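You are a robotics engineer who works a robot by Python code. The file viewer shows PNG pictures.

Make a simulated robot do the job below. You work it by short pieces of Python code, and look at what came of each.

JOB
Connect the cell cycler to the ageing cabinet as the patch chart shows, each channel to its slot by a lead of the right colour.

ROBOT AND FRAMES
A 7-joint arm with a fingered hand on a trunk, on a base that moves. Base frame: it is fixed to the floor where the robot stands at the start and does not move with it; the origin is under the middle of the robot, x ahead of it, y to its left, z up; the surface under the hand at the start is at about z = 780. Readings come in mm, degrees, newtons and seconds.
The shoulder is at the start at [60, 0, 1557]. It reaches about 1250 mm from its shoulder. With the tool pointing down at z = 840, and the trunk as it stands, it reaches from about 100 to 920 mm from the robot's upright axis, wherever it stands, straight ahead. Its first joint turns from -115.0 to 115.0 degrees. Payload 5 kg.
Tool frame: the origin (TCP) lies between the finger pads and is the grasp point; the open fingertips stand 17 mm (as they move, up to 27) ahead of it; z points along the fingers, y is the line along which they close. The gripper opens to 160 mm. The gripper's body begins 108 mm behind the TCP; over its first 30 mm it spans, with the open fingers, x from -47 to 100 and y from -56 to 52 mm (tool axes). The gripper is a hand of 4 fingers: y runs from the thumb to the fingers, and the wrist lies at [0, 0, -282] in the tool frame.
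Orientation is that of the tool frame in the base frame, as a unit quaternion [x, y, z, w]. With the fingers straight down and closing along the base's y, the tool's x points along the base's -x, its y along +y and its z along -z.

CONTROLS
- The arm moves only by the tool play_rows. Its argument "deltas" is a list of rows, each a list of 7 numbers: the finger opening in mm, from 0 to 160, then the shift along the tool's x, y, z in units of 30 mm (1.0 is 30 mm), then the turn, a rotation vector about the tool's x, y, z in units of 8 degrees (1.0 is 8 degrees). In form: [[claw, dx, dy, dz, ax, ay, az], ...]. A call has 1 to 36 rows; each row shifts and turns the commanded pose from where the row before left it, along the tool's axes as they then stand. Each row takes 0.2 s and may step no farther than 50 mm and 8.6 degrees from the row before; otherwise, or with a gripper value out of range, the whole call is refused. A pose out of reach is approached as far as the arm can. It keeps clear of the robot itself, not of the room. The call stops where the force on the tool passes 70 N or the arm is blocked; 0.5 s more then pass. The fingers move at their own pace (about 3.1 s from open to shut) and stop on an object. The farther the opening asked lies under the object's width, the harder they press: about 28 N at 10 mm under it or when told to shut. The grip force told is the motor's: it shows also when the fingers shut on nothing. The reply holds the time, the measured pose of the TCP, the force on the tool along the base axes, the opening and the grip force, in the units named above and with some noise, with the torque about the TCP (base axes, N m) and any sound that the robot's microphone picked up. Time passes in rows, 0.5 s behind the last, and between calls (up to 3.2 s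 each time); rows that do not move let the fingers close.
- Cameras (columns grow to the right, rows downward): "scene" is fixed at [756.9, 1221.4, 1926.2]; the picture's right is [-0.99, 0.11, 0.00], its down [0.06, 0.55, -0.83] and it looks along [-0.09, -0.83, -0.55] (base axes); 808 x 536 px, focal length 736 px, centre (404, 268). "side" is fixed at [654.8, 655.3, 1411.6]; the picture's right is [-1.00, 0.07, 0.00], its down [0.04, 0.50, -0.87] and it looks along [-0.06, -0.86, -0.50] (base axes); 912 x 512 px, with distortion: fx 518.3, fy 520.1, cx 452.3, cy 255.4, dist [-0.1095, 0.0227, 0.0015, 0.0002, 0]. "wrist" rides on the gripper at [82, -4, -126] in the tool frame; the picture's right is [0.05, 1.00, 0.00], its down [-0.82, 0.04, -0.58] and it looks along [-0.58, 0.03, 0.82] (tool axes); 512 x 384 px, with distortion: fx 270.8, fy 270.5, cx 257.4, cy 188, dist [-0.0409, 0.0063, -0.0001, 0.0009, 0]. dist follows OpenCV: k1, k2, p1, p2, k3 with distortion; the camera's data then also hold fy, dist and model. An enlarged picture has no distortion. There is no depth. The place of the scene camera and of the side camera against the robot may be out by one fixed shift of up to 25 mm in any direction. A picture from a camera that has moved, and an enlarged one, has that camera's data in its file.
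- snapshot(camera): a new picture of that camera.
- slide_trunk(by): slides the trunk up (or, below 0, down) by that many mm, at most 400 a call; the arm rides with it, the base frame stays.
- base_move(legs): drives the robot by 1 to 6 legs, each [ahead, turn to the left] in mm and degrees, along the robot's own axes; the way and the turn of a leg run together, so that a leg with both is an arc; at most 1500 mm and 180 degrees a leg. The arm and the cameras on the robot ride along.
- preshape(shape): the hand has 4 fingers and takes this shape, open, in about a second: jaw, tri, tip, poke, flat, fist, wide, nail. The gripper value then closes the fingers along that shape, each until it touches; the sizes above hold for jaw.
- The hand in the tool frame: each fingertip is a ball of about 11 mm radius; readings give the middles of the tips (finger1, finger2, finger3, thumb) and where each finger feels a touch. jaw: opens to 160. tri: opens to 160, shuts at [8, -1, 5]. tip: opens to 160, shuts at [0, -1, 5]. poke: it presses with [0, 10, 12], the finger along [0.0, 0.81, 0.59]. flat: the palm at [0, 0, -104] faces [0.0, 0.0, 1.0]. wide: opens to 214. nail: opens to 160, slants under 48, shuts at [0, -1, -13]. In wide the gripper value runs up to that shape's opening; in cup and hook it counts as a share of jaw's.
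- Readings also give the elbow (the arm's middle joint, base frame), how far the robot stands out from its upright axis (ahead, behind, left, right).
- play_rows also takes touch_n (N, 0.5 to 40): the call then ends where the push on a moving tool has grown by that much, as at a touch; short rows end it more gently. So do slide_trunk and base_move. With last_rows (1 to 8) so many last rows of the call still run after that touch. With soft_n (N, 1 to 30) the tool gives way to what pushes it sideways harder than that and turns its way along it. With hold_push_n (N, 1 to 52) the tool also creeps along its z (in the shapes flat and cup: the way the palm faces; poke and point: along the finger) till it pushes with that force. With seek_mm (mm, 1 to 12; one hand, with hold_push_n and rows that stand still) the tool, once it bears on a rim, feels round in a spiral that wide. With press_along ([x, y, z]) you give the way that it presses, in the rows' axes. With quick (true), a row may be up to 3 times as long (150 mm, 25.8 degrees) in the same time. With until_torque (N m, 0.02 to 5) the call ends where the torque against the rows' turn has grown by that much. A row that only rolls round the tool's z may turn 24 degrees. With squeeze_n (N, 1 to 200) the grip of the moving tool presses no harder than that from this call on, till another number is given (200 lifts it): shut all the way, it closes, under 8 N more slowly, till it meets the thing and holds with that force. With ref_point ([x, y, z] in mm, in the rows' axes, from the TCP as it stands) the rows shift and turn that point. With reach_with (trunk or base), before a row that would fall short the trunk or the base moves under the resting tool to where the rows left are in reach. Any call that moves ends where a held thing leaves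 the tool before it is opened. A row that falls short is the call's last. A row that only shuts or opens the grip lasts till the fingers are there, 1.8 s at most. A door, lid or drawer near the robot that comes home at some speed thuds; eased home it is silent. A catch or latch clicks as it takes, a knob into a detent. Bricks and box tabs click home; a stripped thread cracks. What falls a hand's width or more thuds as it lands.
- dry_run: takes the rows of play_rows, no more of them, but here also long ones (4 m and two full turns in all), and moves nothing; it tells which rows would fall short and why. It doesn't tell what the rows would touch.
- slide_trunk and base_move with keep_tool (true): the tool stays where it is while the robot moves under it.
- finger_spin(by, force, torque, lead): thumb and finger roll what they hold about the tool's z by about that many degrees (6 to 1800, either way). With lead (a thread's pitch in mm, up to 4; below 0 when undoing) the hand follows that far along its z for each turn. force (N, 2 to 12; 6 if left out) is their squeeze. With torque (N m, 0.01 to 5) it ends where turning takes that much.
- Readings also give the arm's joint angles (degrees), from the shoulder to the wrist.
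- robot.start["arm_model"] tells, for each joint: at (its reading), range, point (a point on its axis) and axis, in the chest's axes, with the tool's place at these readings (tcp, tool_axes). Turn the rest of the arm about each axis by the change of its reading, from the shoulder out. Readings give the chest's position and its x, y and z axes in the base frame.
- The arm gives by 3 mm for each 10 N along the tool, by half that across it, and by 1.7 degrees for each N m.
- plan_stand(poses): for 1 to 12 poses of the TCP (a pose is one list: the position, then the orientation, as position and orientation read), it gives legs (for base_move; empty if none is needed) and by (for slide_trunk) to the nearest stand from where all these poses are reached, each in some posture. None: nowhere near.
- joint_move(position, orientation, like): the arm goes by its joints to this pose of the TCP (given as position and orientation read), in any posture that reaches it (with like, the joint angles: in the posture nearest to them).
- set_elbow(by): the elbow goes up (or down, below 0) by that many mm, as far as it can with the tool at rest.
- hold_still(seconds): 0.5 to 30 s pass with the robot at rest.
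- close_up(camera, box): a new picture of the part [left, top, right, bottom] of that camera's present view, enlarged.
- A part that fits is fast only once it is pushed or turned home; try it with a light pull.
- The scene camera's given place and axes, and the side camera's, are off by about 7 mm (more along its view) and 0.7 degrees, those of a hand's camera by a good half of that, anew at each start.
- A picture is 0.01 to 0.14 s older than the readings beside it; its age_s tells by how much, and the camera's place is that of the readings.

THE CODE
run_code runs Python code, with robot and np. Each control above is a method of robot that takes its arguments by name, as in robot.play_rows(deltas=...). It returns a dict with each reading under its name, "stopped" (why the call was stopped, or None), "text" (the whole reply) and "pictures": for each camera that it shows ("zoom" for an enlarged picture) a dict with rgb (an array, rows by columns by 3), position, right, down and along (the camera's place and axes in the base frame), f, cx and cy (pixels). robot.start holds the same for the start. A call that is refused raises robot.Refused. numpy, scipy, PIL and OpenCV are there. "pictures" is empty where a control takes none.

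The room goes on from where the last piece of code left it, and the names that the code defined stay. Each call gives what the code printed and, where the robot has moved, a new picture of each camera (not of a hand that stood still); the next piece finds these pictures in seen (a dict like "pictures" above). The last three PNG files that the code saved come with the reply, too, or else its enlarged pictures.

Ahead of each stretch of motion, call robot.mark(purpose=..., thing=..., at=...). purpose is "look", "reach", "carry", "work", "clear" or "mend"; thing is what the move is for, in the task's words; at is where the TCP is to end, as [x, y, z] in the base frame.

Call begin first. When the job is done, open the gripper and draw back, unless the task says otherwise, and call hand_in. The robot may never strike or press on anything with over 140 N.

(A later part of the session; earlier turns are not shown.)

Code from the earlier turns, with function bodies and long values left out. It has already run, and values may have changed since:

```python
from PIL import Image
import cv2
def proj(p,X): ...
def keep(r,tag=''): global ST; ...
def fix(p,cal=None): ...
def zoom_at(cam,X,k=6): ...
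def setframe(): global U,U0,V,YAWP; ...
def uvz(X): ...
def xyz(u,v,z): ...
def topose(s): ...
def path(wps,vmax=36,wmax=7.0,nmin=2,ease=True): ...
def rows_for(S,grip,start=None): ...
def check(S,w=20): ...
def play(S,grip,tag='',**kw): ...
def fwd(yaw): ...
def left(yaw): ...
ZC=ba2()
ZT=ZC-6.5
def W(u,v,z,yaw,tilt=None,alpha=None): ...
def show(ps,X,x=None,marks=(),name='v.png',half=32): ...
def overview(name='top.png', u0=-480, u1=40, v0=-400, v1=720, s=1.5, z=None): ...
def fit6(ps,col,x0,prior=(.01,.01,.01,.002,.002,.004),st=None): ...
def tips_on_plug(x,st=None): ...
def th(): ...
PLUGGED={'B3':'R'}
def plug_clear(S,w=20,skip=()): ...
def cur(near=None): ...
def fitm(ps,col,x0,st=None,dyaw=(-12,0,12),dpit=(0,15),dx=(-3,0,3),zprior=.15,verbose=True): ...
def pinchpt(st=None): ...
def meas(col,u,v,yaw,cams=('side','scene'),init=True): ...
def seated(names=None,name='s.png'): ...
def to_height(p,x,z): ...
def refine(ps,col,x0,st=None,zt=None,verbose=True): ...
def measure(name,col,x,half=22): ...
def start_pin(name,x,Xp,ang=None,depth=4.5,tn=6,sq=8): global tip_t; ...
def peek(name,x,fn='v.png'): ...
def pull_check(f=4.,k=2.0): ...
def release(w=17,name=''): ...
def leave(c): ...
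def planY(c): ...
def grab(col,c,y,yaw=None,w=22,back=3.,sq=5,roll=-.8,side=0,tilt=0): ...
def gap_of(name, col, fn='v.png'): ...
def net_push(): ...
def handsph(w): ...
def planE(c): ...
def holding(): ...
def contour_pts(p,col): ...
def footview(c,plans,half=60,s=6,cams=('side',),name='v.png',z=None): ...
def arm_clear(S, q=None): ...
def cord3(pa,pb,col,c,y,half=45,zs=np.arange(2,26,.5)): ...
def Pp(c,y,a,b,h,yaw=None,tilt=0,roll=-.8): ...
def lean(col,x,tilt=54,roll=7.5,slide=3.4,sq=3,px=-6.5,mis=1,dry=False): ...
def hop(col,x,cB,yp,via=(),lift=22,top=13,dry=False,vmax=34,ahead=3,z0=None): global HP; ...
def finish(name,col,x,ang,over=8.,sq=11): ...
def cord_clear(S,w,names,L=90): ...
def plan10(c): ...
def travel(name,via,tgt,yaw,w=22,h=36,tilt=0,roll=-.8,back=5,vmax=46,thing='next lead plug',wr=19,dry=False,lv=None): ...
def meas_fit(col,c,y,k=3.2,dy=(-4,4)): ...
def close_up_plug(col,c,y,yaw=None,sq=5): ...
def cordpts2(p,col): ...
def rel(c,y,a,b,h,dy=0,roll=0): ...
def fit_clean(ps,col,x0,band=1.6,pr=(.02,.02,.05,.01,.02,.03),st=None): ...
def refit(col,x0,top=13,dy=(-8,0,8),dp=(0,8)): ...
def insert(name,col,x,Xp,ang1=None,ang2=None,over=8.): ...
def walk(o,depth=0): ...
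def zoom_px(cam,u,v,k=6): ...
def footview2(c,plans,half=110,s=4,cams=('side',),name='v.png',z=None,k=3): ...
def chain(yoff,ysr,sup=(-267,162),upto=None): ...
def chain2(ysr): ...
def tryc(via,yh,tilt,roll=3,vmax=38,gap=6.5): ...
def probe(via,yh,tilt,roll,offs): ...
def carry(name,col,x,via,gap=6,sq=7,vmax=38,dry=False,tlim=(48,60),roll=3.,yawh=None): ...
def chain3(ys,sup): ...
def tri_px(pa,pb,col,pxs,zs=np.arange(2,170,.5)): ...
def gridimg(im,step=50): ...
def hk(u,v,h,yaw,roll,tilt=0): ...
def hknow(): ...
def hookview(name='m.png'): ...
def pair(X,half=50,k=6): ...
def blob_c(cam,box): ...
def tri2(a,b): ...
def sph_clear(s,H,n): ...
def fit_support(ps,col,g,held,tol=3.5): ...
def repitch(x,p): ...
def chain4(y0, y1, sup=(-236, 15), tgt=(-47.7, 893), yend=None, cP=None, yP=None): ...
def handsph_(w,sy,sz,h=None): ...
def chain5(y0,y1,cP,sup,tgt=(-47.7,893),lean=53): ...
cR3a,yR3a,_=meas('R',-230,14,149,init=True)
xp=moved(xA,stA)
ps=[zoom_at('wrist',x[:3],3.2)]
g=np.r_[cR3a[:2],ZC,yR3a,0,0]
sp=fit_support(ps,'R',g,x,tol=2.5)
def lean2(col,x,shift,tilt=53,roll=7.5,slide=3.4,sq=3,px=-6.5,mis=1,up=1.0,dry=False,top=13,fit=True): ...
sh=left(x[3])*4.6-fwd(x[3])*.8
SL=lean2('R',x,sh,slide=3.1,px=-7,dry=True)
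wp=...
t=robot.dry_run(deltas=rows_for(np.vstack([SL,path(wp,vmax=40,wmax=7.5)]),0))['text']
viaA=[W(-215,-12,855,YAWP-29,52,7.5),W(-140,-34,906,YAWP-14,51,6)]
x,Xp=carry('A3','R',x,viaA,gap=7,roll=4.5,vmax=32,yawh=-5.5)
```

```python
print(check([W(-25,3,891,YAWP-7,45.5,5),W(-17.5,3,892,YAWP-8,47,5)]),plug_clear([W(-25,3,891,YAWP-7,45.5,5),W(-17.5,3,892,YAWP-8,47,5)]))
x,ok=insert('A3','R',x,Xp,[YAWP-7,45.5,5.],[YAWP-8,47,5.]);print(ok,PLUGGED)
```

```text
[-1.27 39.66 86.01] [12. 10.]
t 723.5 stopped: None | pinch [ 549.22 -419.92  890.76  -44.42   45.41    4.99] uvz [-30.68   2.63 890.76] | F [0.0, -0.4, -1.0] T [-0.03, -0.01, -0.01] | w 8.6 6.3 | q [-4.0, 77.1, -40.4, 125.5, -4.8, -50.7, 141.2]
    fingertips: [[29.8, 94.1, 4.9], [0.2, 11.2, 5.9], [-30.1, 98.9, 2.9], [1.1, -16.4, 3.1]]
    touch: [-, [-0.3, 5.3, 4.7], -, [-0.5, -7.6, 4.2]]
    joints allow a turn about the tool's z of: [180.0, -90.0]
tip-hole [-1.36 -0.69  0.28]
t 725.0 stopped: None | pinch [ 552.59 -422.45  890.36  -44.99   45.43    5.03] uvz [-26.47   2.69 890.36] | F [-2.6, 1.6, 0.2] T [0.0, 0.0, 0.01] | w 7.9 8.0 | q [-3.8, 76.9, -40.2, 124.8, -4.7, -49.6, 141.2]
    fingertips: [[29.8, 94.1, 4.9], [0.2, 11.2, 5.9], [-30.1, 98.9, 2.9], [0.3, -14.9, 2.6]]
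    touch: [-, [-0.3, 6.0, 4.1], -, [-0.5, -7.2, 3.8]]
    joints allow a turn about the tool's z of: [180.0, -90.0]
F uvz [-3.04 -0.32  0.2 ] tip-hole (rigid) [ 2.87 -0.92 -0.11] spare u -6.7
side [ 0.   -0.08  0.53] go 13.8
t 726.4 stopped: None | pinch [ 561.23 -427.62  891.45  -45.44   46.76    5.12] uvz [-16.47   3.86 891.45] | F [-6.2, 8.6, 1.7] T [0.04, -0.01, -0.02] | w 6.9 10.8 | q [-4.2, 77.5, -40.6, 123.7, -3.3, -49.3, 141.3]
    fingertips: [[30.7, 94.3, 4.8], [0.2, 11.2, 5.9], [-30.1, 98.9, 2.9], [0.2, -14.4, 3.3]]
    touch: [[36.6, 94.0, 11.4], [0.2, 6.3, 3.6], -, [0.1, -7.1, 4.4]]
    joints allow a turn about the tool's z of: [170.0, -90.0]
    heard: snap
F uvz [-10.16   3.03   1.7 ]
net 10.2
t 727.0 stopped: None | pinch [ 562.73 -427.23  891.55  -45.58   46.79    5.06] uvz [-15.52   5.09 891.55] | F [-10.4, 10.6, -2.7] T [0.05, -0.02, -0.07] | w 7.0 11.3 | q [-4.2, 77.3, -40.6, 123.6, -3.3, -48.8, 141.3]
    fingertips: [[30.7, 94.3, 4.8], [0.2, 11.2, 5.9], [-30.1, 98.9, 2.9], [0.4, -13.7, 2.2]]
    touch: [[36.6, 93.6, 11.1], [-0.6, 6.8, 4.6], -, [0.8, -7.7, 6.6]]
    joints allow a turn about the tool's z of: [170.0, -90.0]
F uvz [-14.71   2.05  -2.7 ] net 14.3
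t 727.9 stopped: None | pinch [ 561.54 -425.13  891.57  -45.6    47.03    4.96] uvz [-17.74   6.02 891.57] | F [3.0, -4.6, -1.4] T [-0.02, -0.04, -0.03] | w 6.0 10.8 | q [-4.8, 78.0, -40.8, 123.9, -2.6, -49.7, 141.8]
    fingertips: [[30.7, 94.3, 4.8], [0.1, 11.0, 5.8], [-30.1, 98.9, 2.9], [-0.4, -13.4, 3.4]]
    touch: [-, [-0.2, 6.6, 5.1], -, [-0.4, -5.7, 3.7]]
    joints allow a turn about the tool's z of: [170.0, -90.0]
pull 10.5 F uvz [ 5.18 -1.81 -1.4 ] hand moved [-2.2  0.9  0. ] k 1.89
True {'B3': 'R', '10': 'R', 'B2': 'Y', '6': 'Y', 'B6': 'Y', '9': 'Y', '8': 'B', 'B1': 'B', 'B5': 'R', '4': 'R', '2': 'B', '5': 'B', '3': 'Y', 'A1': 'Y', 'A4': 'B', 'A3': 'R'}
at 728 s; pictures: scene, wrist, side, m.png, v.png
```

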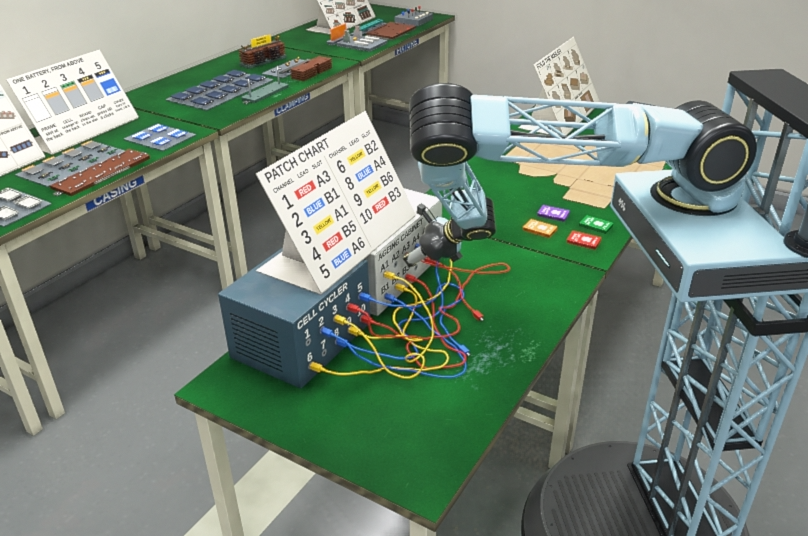

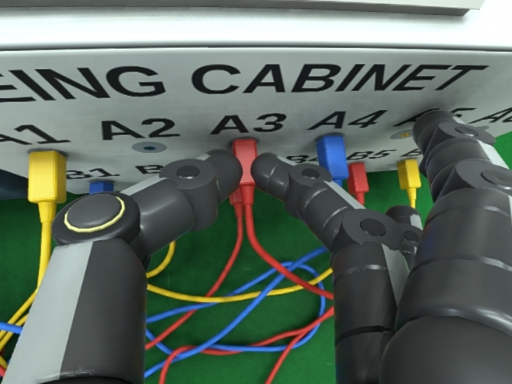

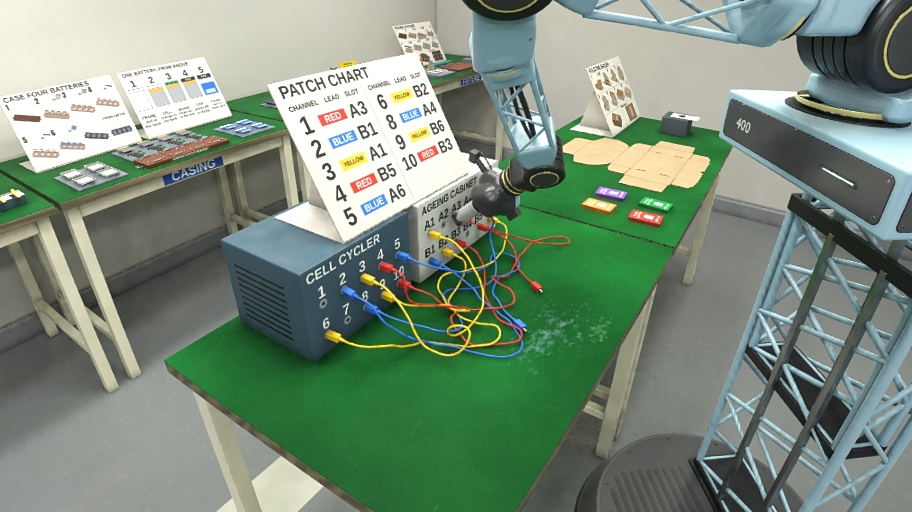

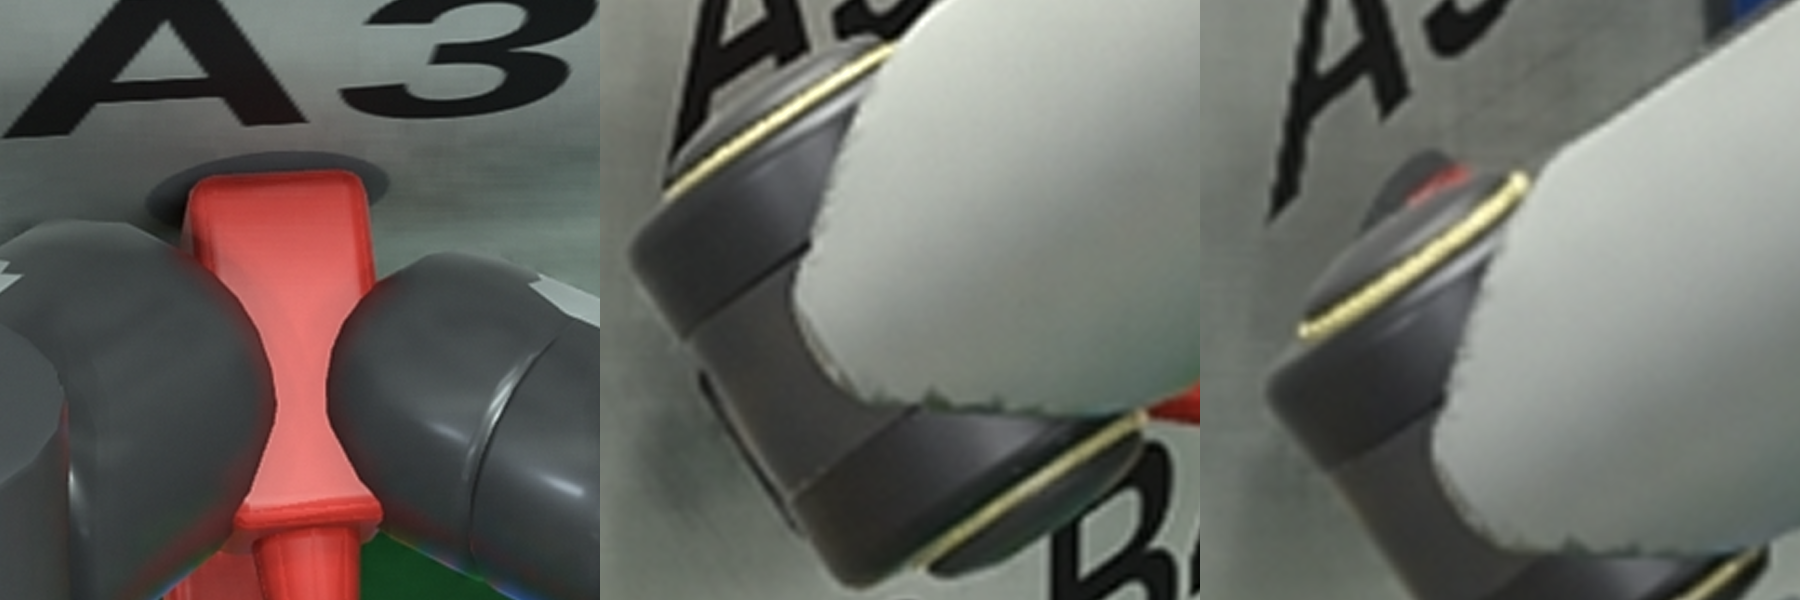

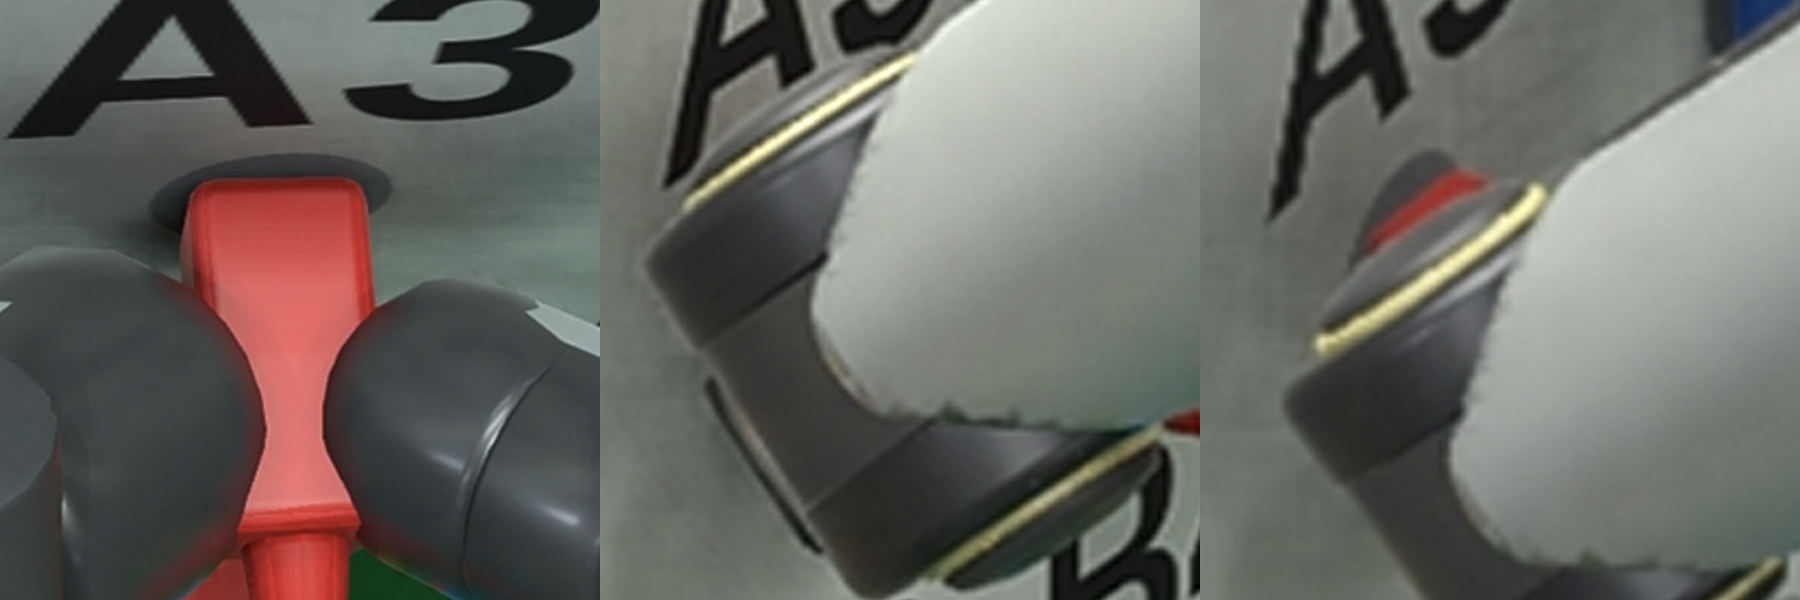

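```python
overview()
cR3a,yR3a,_=meas('R',-224,21,152,init=True)
X=xyz(-140,-50,ZT+15)
ps=[zoom_at('side',X,5),zoom_at('scene',X,5)]
show(ps,X,None,half=120,name='t.png')
im=np.array(Image.open('t.png'))[:,:1200];Image.fromarray(cv2.resize(im,None,fx=1.5,fy=1.5,interpolation=cv2.INTER_CUBIC)).save('t.png')
X=xyz(-256,158,ZC);ps=[zoom_at('side',X,6),zoom_at('scene',X,6)]
```

```text
plug [ 406.79 -287.38  787.08] 112.2 res 0.07 uvz [-224.41   20.68  787.08]
   rel yaw 149.8
at 728 s; pictures: top.png, t.png
```

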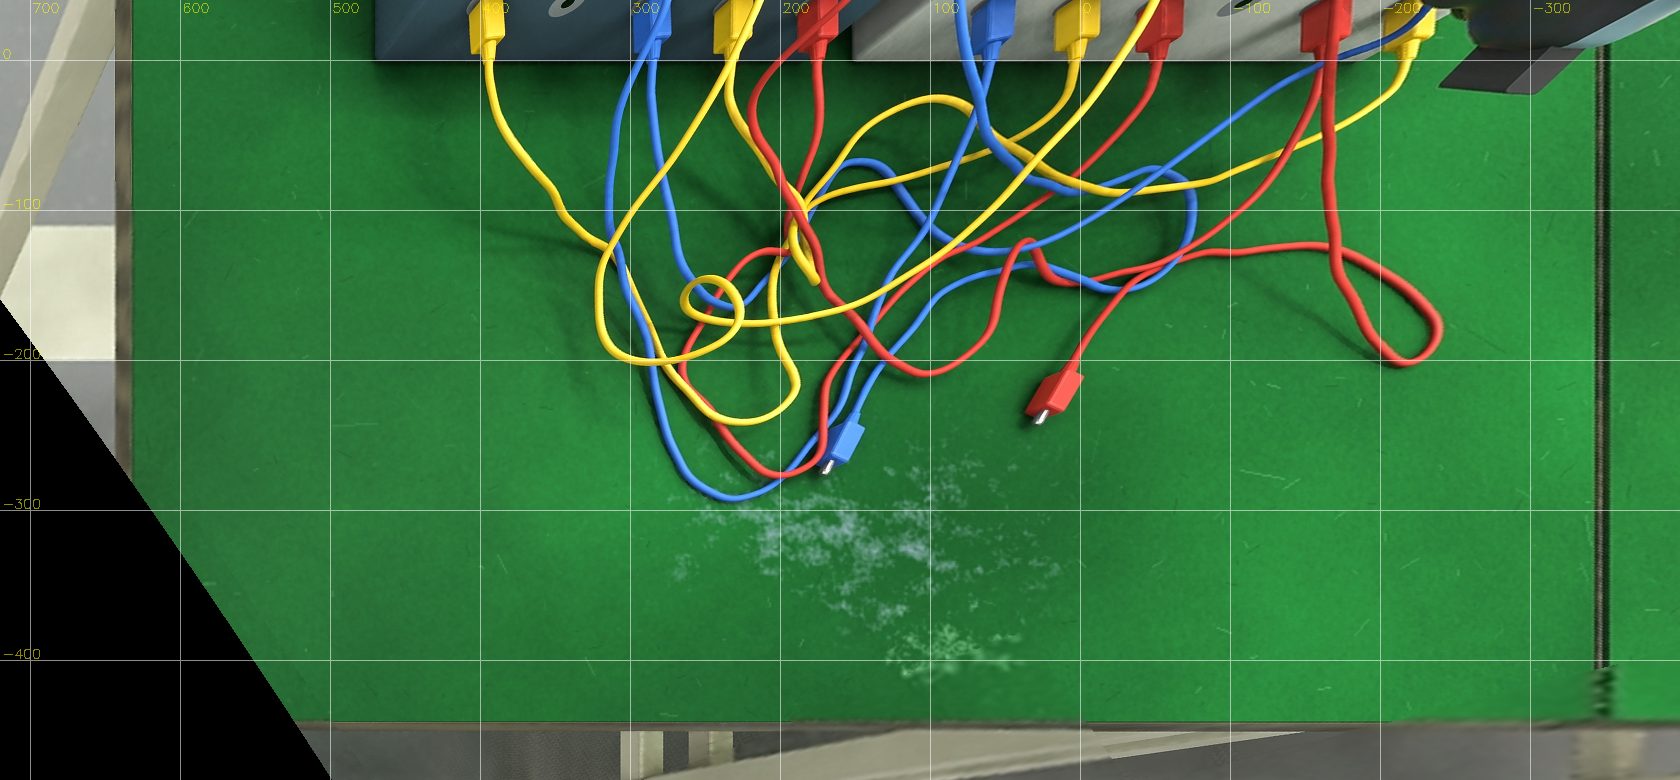

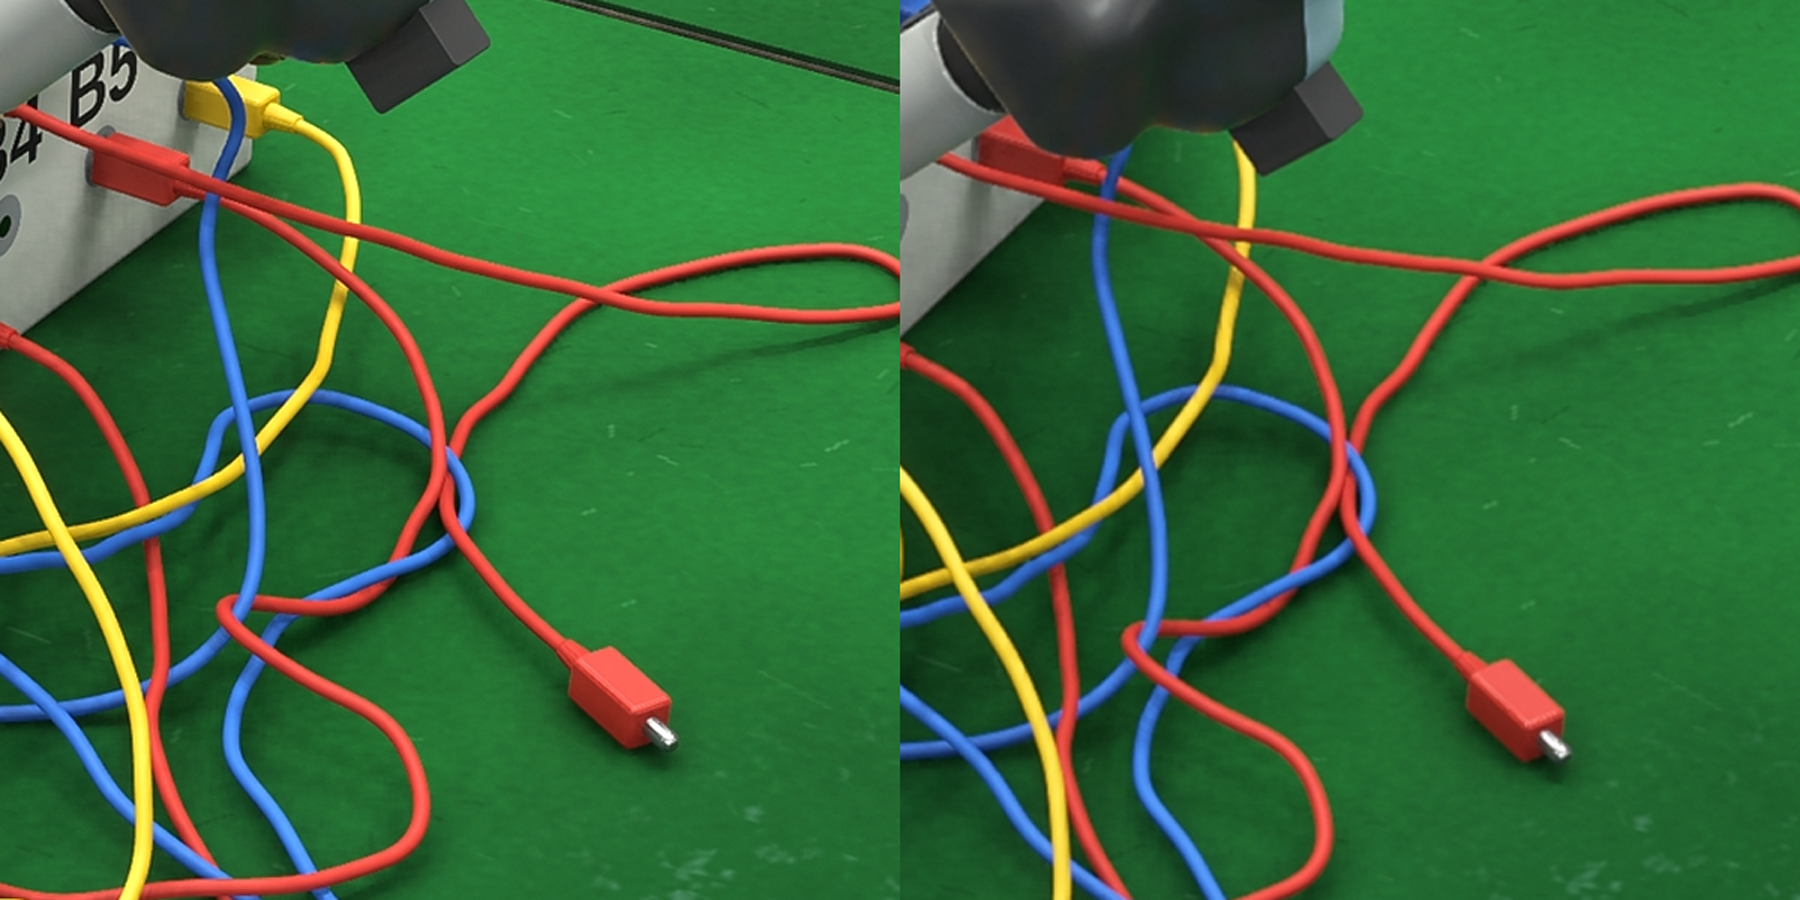

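```python
from skimage.morphology import skeletonize
```

```text
Traceback (most recent call last):
  File "code312", line 1, in <module>
    from skimage.morphology import skeletonize
ModuleNotFoundError: No module named 'skimage'
at 728 s; pictures: none, as the robot has not moved
```

```python
X=xyz(-256,158,ZC);ps=[zoom_at('side',X,6),zoom_at('scene',X,6)]
g=fit6(ps,'B',np.r_[X,YAWP+157,0,0]);show(ps,X,g,half=30,name='b.png')
X=xyz(-165,110,ZT+25);pa,pb=zoom_at('side',X,5),zoom_at('scene',X,5)
outs=[]
for p in (pa,pb):
    im=p['rgb'].copy();q=fix(p)
    pp,R=topose(Pp(cR3a,yR3a,-5.8,0,13))
    for t_,colr in (([30,123,-14],(255,255,255)),([-30,123,-14],(255,255,255)),([30,102,1],(0,255,255)),([-30,102,1],(0,255,255))):
        P=pp+R@np.array(t_,float);uv=proj(q,P)[0];k=q['f']/((P-q['position'])@q['along']);cv2.circle(im,(int(uv[0]),int(uv[1])),int(11*k),colr,1);print(uvz(P).round())
    outs.append(im);print(im.shape)
Image.fromarray(outs[0]).resize((outs[0].shape[1]*2,outs[0].shape[0]*2),Image.BICUBIC).save('a1.png');Image.fromarray(outs[1]).resize((outs[1].shape[1]*2,outs[1].shape[0]*2),Image.BICUBIC).save('a2.png')
```

```text
fit6 [-251.67  152.01  778.82] above flat -8.3 yaw,pitch,roll [184.26 -25.38  37.8 ] [222, 192] 0.364
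[-183.  139.  811.]
[-131.  109.  811.]
[-194.  121.  796.]
[-142.   91.  796.]
(514, 912, 3)
[-183.  139.  811.]
[-131.  109.  811.]
[-194.  121.  796.]
[-142.   91.  796.]
(536, 808, 3)
at 728 s; pictures: b.png, a1.png, a2.png
```

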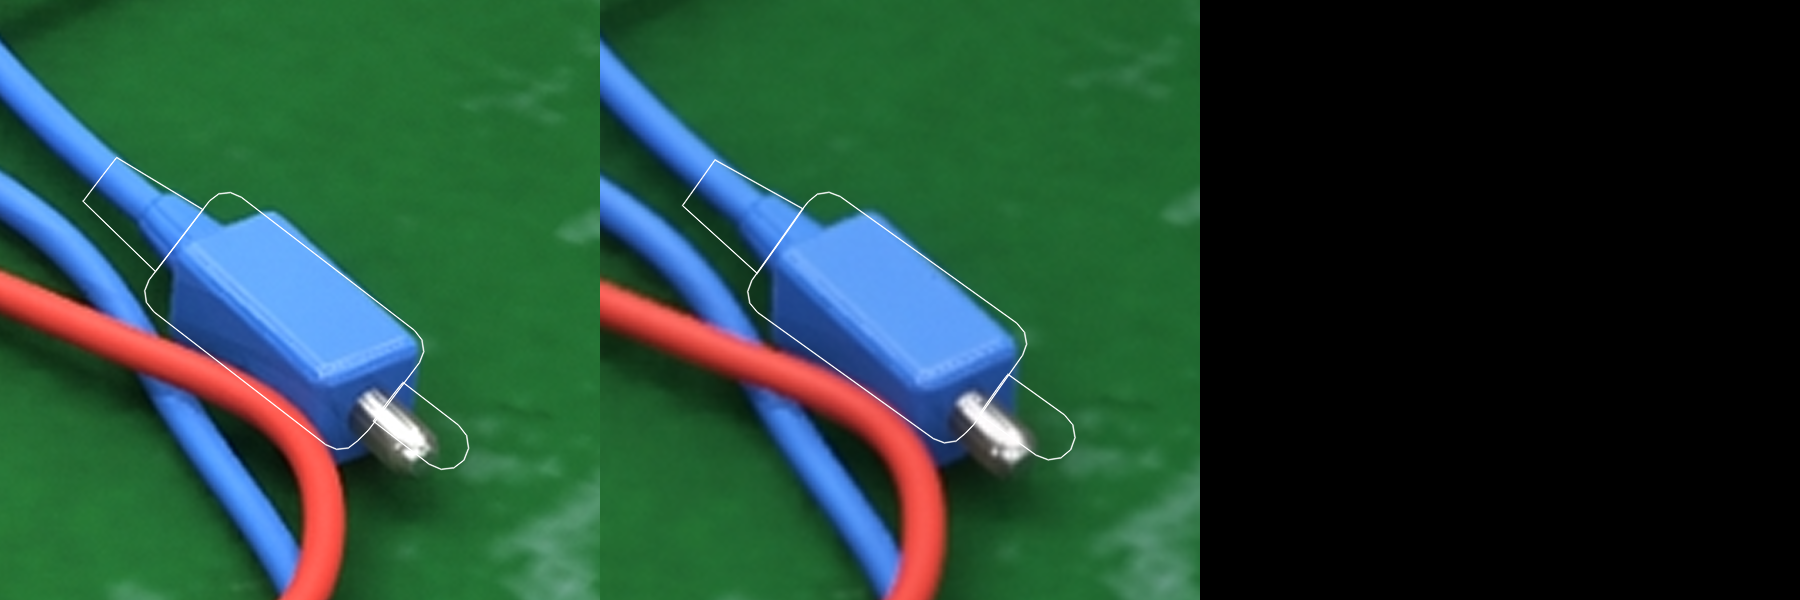

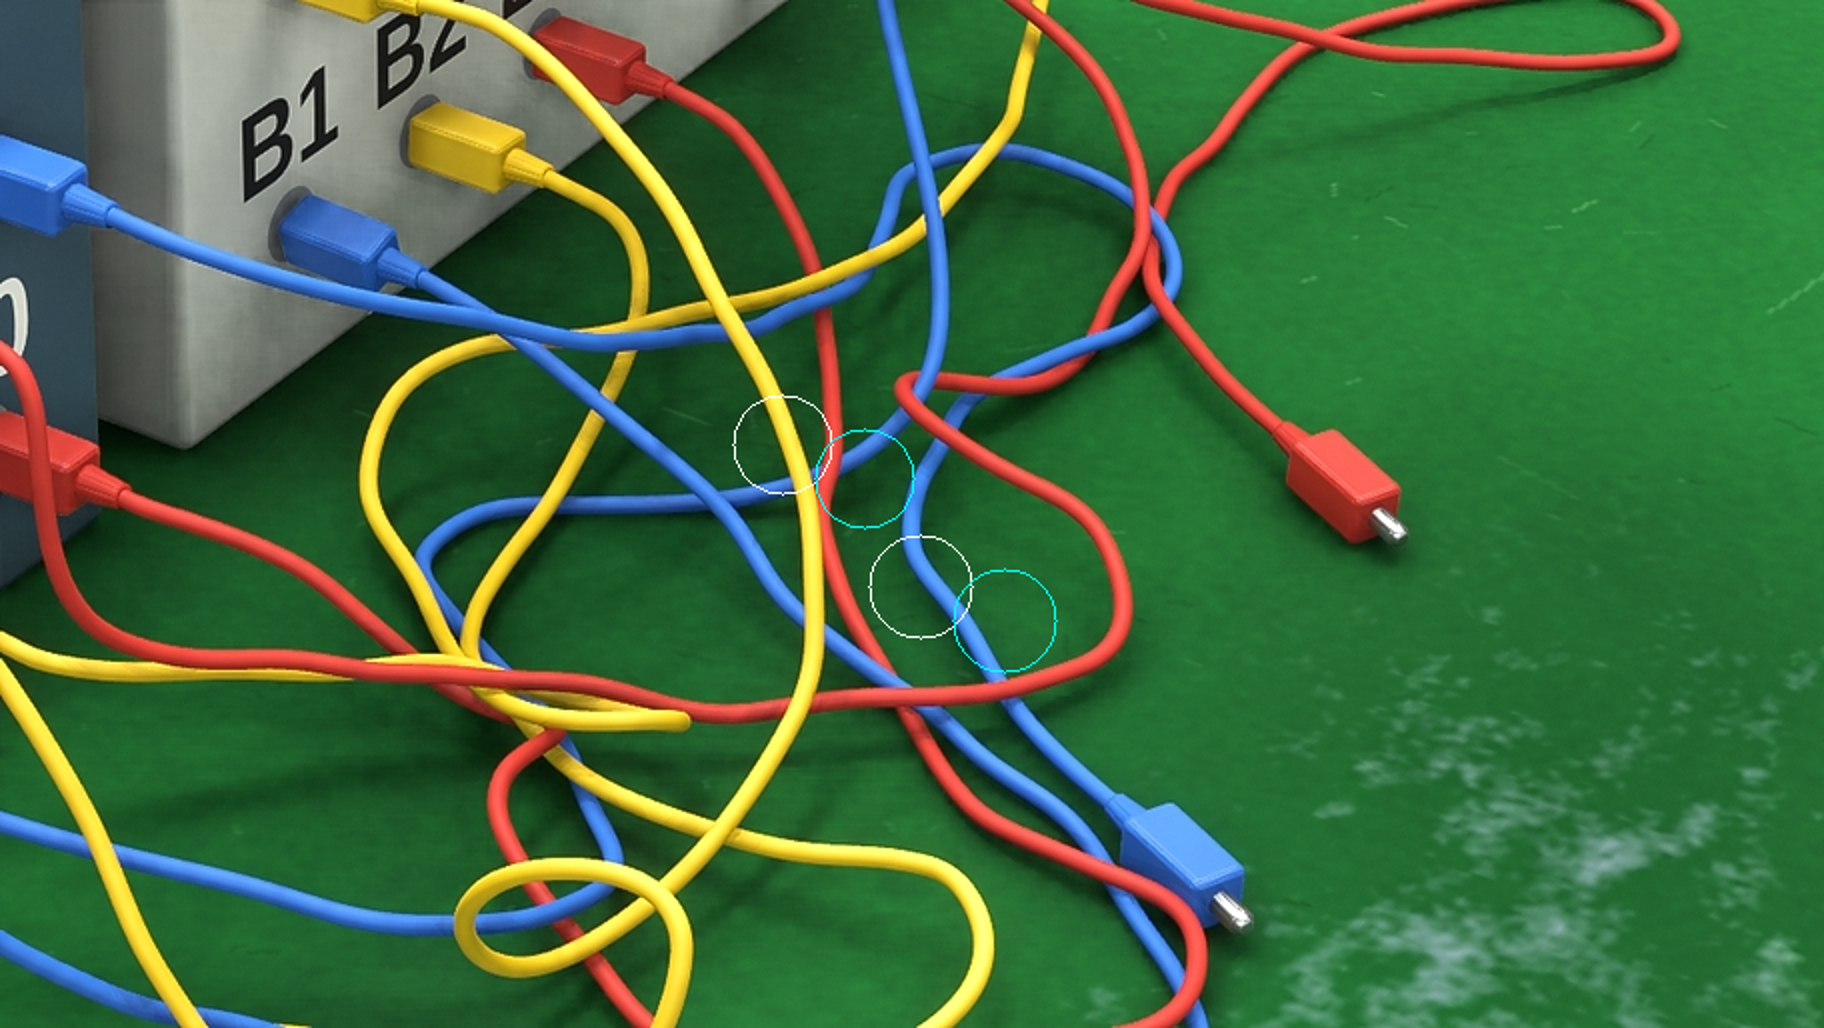

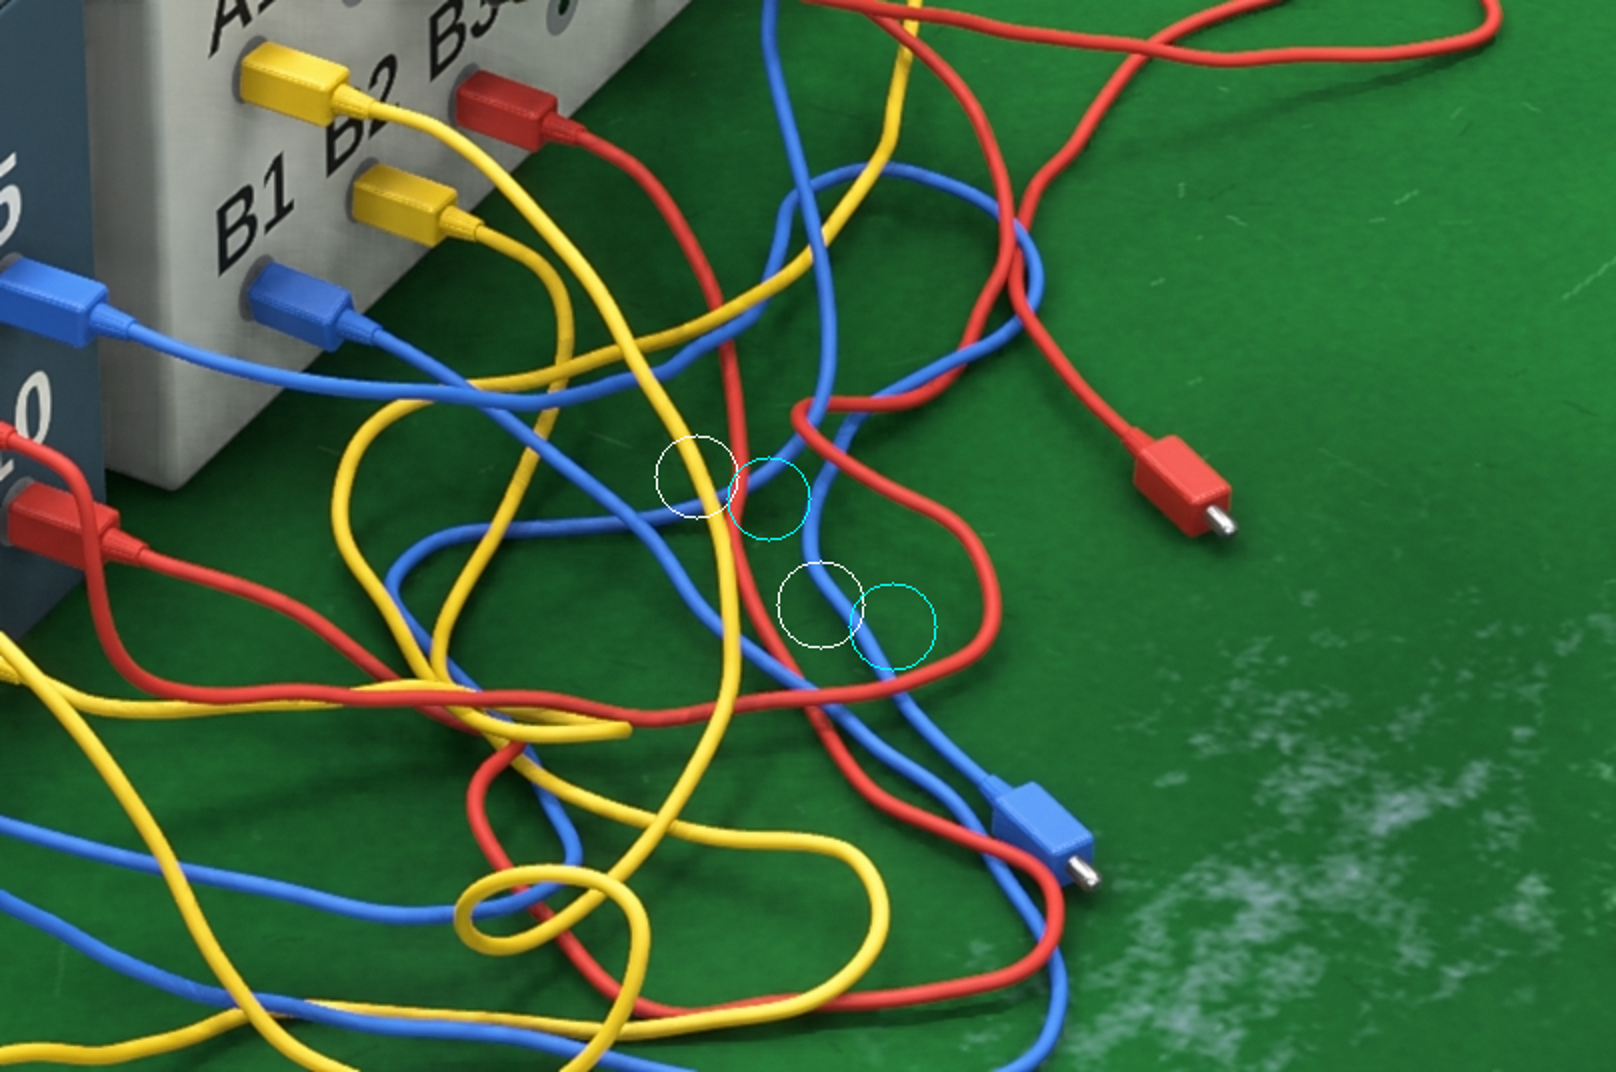

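```python
print('Y');tri_px(pa,pb,'Y',[(u/2,v/2) for u,v in ((620,140),(680,225),(740,335),(785,425),(808,510),(815,620),(795,720),(740,805),(690,868))])
print('R2');tri_px(pa,pb,'R',[(u/2,v/2) for u,v in ((1060,378),(960,382),(905,388),(950,435),(1030,480),(1105,535),(1122,615),(1080,668),(1000,690),(900,697))])
print('R1');tri_px(pa,pb,'R',[(u/2,v/2) for u,v in ((828,370),(832,450),(830,560),(870,645),(950,785),(1050,850),(1130,882),(1185,920))])
print('A4');tri_px(pa,pb,'B',[(u/2,v/2) for u,v in ((938,300),(925,385),(880,445),(840,470),(760,492))])
X=xyz(-256,158,ZC);ps=[zoom_at('side',X,6),zoom_at('scene',X,6)]
best=None
for yy in (135,145,155):
    g=fit6(ps,'B',np.r_[X,YAWP+yy,0,0],prior=(.01,.01,3,.002,2,2))
show(ps,X,g,half=30,name='b.png')
```

```text
Y
(310.0, 70.0) [[-96.0, 122.0, 101.0], [-152.0, 211.0, 161.0], [-158.0, 220.0, 167.0]]
(340.0, 112.5) [[-74.0, 61.0, 43.0], [-115.0, 127.0, 89.0], [-171.0, 219.0, 152.0]]
(370.0, 167.5) [[-140.0, 143.0, 78.0]]
(392.5, 212.5) [[-160.0, 159.0, 72.0]]
(404.0, 255.0) [[-188.0, 196.0, 83.0]]
(407.5, 310.0) [[-204.0, 220.0, 77.0]]
(397.5, 360.0) [[-181.0, 186.0, 24.0]]
(370.0, 402.5) [[-185.0, 214.0, 22.0], [-247.0, 319.0, 113.0]]
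(345.0, 434.0) [[-184.0, 231.0, 16.0]]
R2
(530.0, 189.0) [[-151.0, 17.0, 6.0]]
(480.0, 191.0) [[-139.0, 43.0, 14.0], [-216.0, 189.0, 118.0]]
(452.5, 194.0) [[-140.0, 72.0, 28.0]]
(475.0, 217.5) [[-154.0, 75.0, 23.0]]
(515.0, 240.0) [[-178.0, 82.0, 24.0]]
(552.5, 267.5) [[-204.0, 96.0, 27.0]]
(561.0, 307.5) [[-234.0, 148.0, 48.0]]
(540.0, 334.0) [[-213.0, 122.0, 12.0]]
(500.0, 345.0) [[-204.0, 141.0, 14.0]]
(450.0, 348.5) [[-195.0, 168.0, 24.0]]
R1
(414.0, 185.0) [[-166.0, 152.0, 84.0]]
(416.0, 225.0) [[-145.0, 111.0, 35.0]]
(415.0, 280.0) [[-164.0, 144.0, 32.0]]
(435.0, 322.5) [[-175.0, 145.0, 16.0], [-249.0, 281.0, 125.0]]
(475.0, 392.5) [[-212.0, 177.0, 15.0]]
(525.0, 425.0) [[-238.0, 183.0, 14.0]]
(565.0, 441.0) [[-256.0, 183.0, 14.0]]
(592.5, 460.0) [[-272.0, 191.0, 16.0]]
A4
(469.0, 150.0) [[-158.0, 92.0, 68.0]]
(462.5, 192.5) [[-138.0, 58.0, 22.0], [-239.0, 246.0, 156.0]]
(440.0, 222.5) [[-134.0, 70.0, 10.0]]
(420.0, 235.0) []
(380.0, 246.0) [[-121.0, 100.0, 10.0], [-234.0, 294.0, 158.0]]
fit6 [-256.95  161.16  784.82] above flat -2.3 yaw,pitch,roll [152.85   0.02  -0.02] [226, 190] 0.044
fit6 [-256.95  161.16  784.82] above flat -2.3 yaw,pitch,roll [152.86   0.02  -0.02] [228, 192] 0.044
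fit6 [-255.93  160.86  785.15] above flat -1.9 yaw,pitch,roll [160.88 -11.79   0.01] [207, 189] 0.153
at 728 s; pictures: b.png
```

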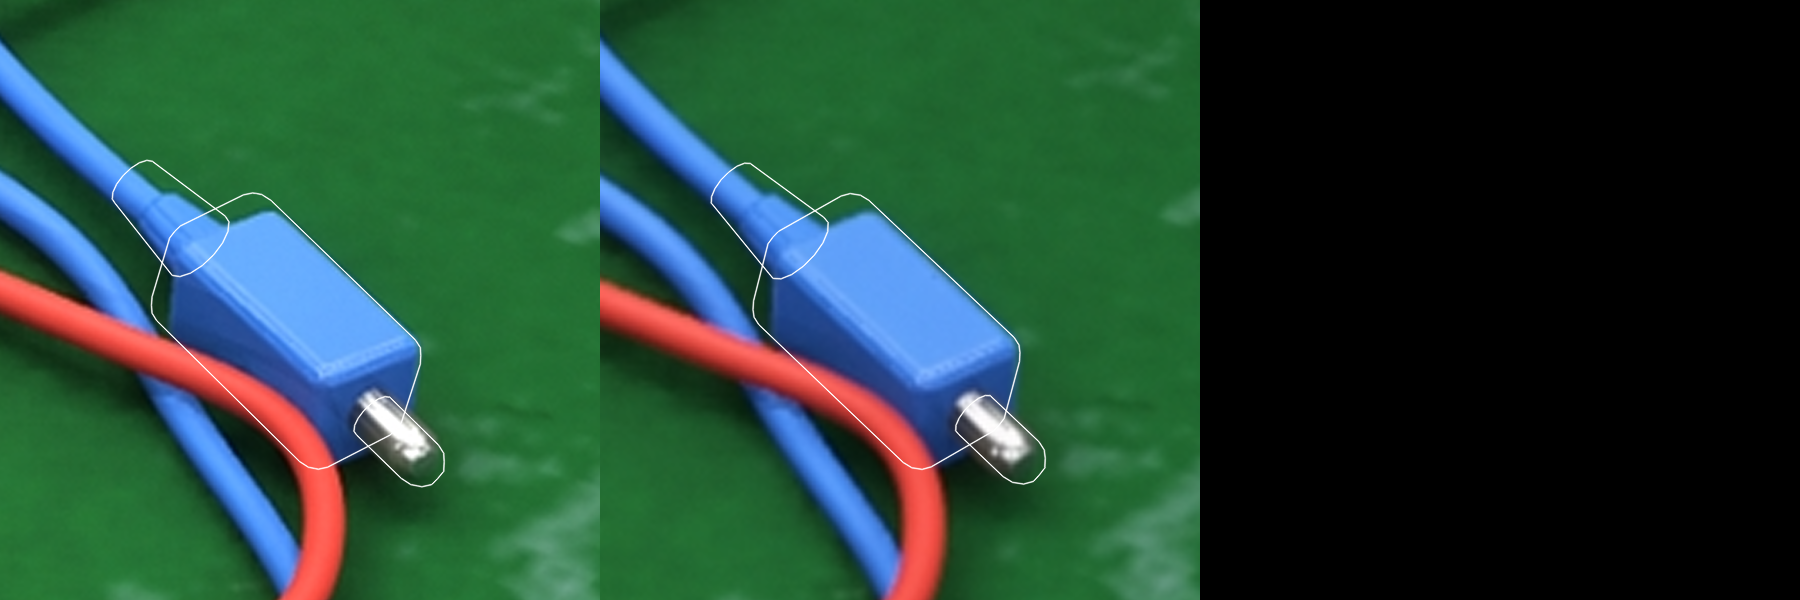

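```python
g=fit6(ps,'B',np.r_[xyz(-258.5,164,ZC),YAWP+153,0,0],prior=(.01,.01,60,.002,5,5));show(ps,X,g,half=30,name='b.png')
cB3b=np.r_[g[:2],ZC];yB3b=g[3]
viaR=[W(-128,-3,946,YAWP+6,36,3),W(-250,-22,928,YAWP+72,10,0),W(-266,-22,884,YAWP+128,1,-.8),W(-236,2,842,YAWP+148,0,-.8)]
S=travel('A3',viaR,cR3a,yR3a,w=22,back=6,h=36,wr=18,dry=True)
print(np.array([uvz(topose(s)[0]+topose(s)[1]@[-30,123,-14]) for s in S]).round()[-12:])
ys=yB3b-180
wp=[Pp(cR3a,yR3a,-6,0,13),Pp(cR3a,yR3a,-6,0,52),W(-272,36,850,YAWP+118,0,0),W(-298,85,850,YAWP+55,0,0),W(-285,140,838,YAWP-8,0,0),Pp(cB3b,ys,-3,0,26),Pp(cB3b,ys,-3,0,23,tilt=53,roll=7.5),W(-255,200,870,YAWP-24,53,10),W(-170,340,915,YAWP-10,52,16),W(-80,420,908,YAWP-4,52,19),W(-34,428,893,YAWP-3,52,19),W(-10,428,893,YAWP-8,50,19)]
S2=np.vstack([S[1::3],S[-1],wp[0],path(wp[:6],vmax=140,wmax=22,ease=False),path(wp[5:7],vmax=140,wmax=14,ease=False),path(wp[6:],vmax=80,wmax=14,ease=False)])
print(len(S2),robot.dry_run(deltas=rows_for(S2,0))['text'][:400])
print(plug_clear([W(-19,428,893,YAWP-6,50,r) for r in (10,14,17,20)]),cord_clear([W(-19,428,893,YAWP-6,50,r) for r in (10,14,17,20)],20,['2','3']))
```

```text
fit6 [-258.15  163.79  787.08] above flat -0.0 yaw,pitch,roll [152.76   0.02  -0.  ] [228, 188] 0.09
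26 [ 8.41 42.47 23.39] plugged [ 29.  62.  91. 108. 122. 123. 119. 114. 108. 103.  99.  96.  96.  97.  97.  94.  94.  94.  95. 101. 110. 115. 105.  91.  84.]
every row is in reach
fingertips at the last pose, as now bent (base frame): [[483.0, -228.0, 816.0], [417.0, -288.0, 815.0], [510.0, -282.0, 817.0], [394.0, -298.0, 819.0]]
[[-138.  -74.  938.]
 [-135.  -59.  935.]
 [-134.  -43.  931.]
 [-135.  -27.  926.]
 [-137.  -10.  920.]
 [-141.    6.  913.]
 [-147.   23.  905.]
 [-153.   39.  896.]
 [-153.   59.  885.]
 [-148.   84.  866.]
 [-137.  102.  844.]
 [-131.  109.  834.]]
30 every row is in reach
fingertips at the last pose, as now bent (base frame): [[776.0, -164.0, 946.0], [815.0, -101.0, 896.0], [736.0, -149.0, 905.0], [831.0, -82.0, 889.0]]
[4. 4. 5. 8.] [-3. -3.  0.  4.]
at 728 s; pictures: scene, wrist, side, b.png
```

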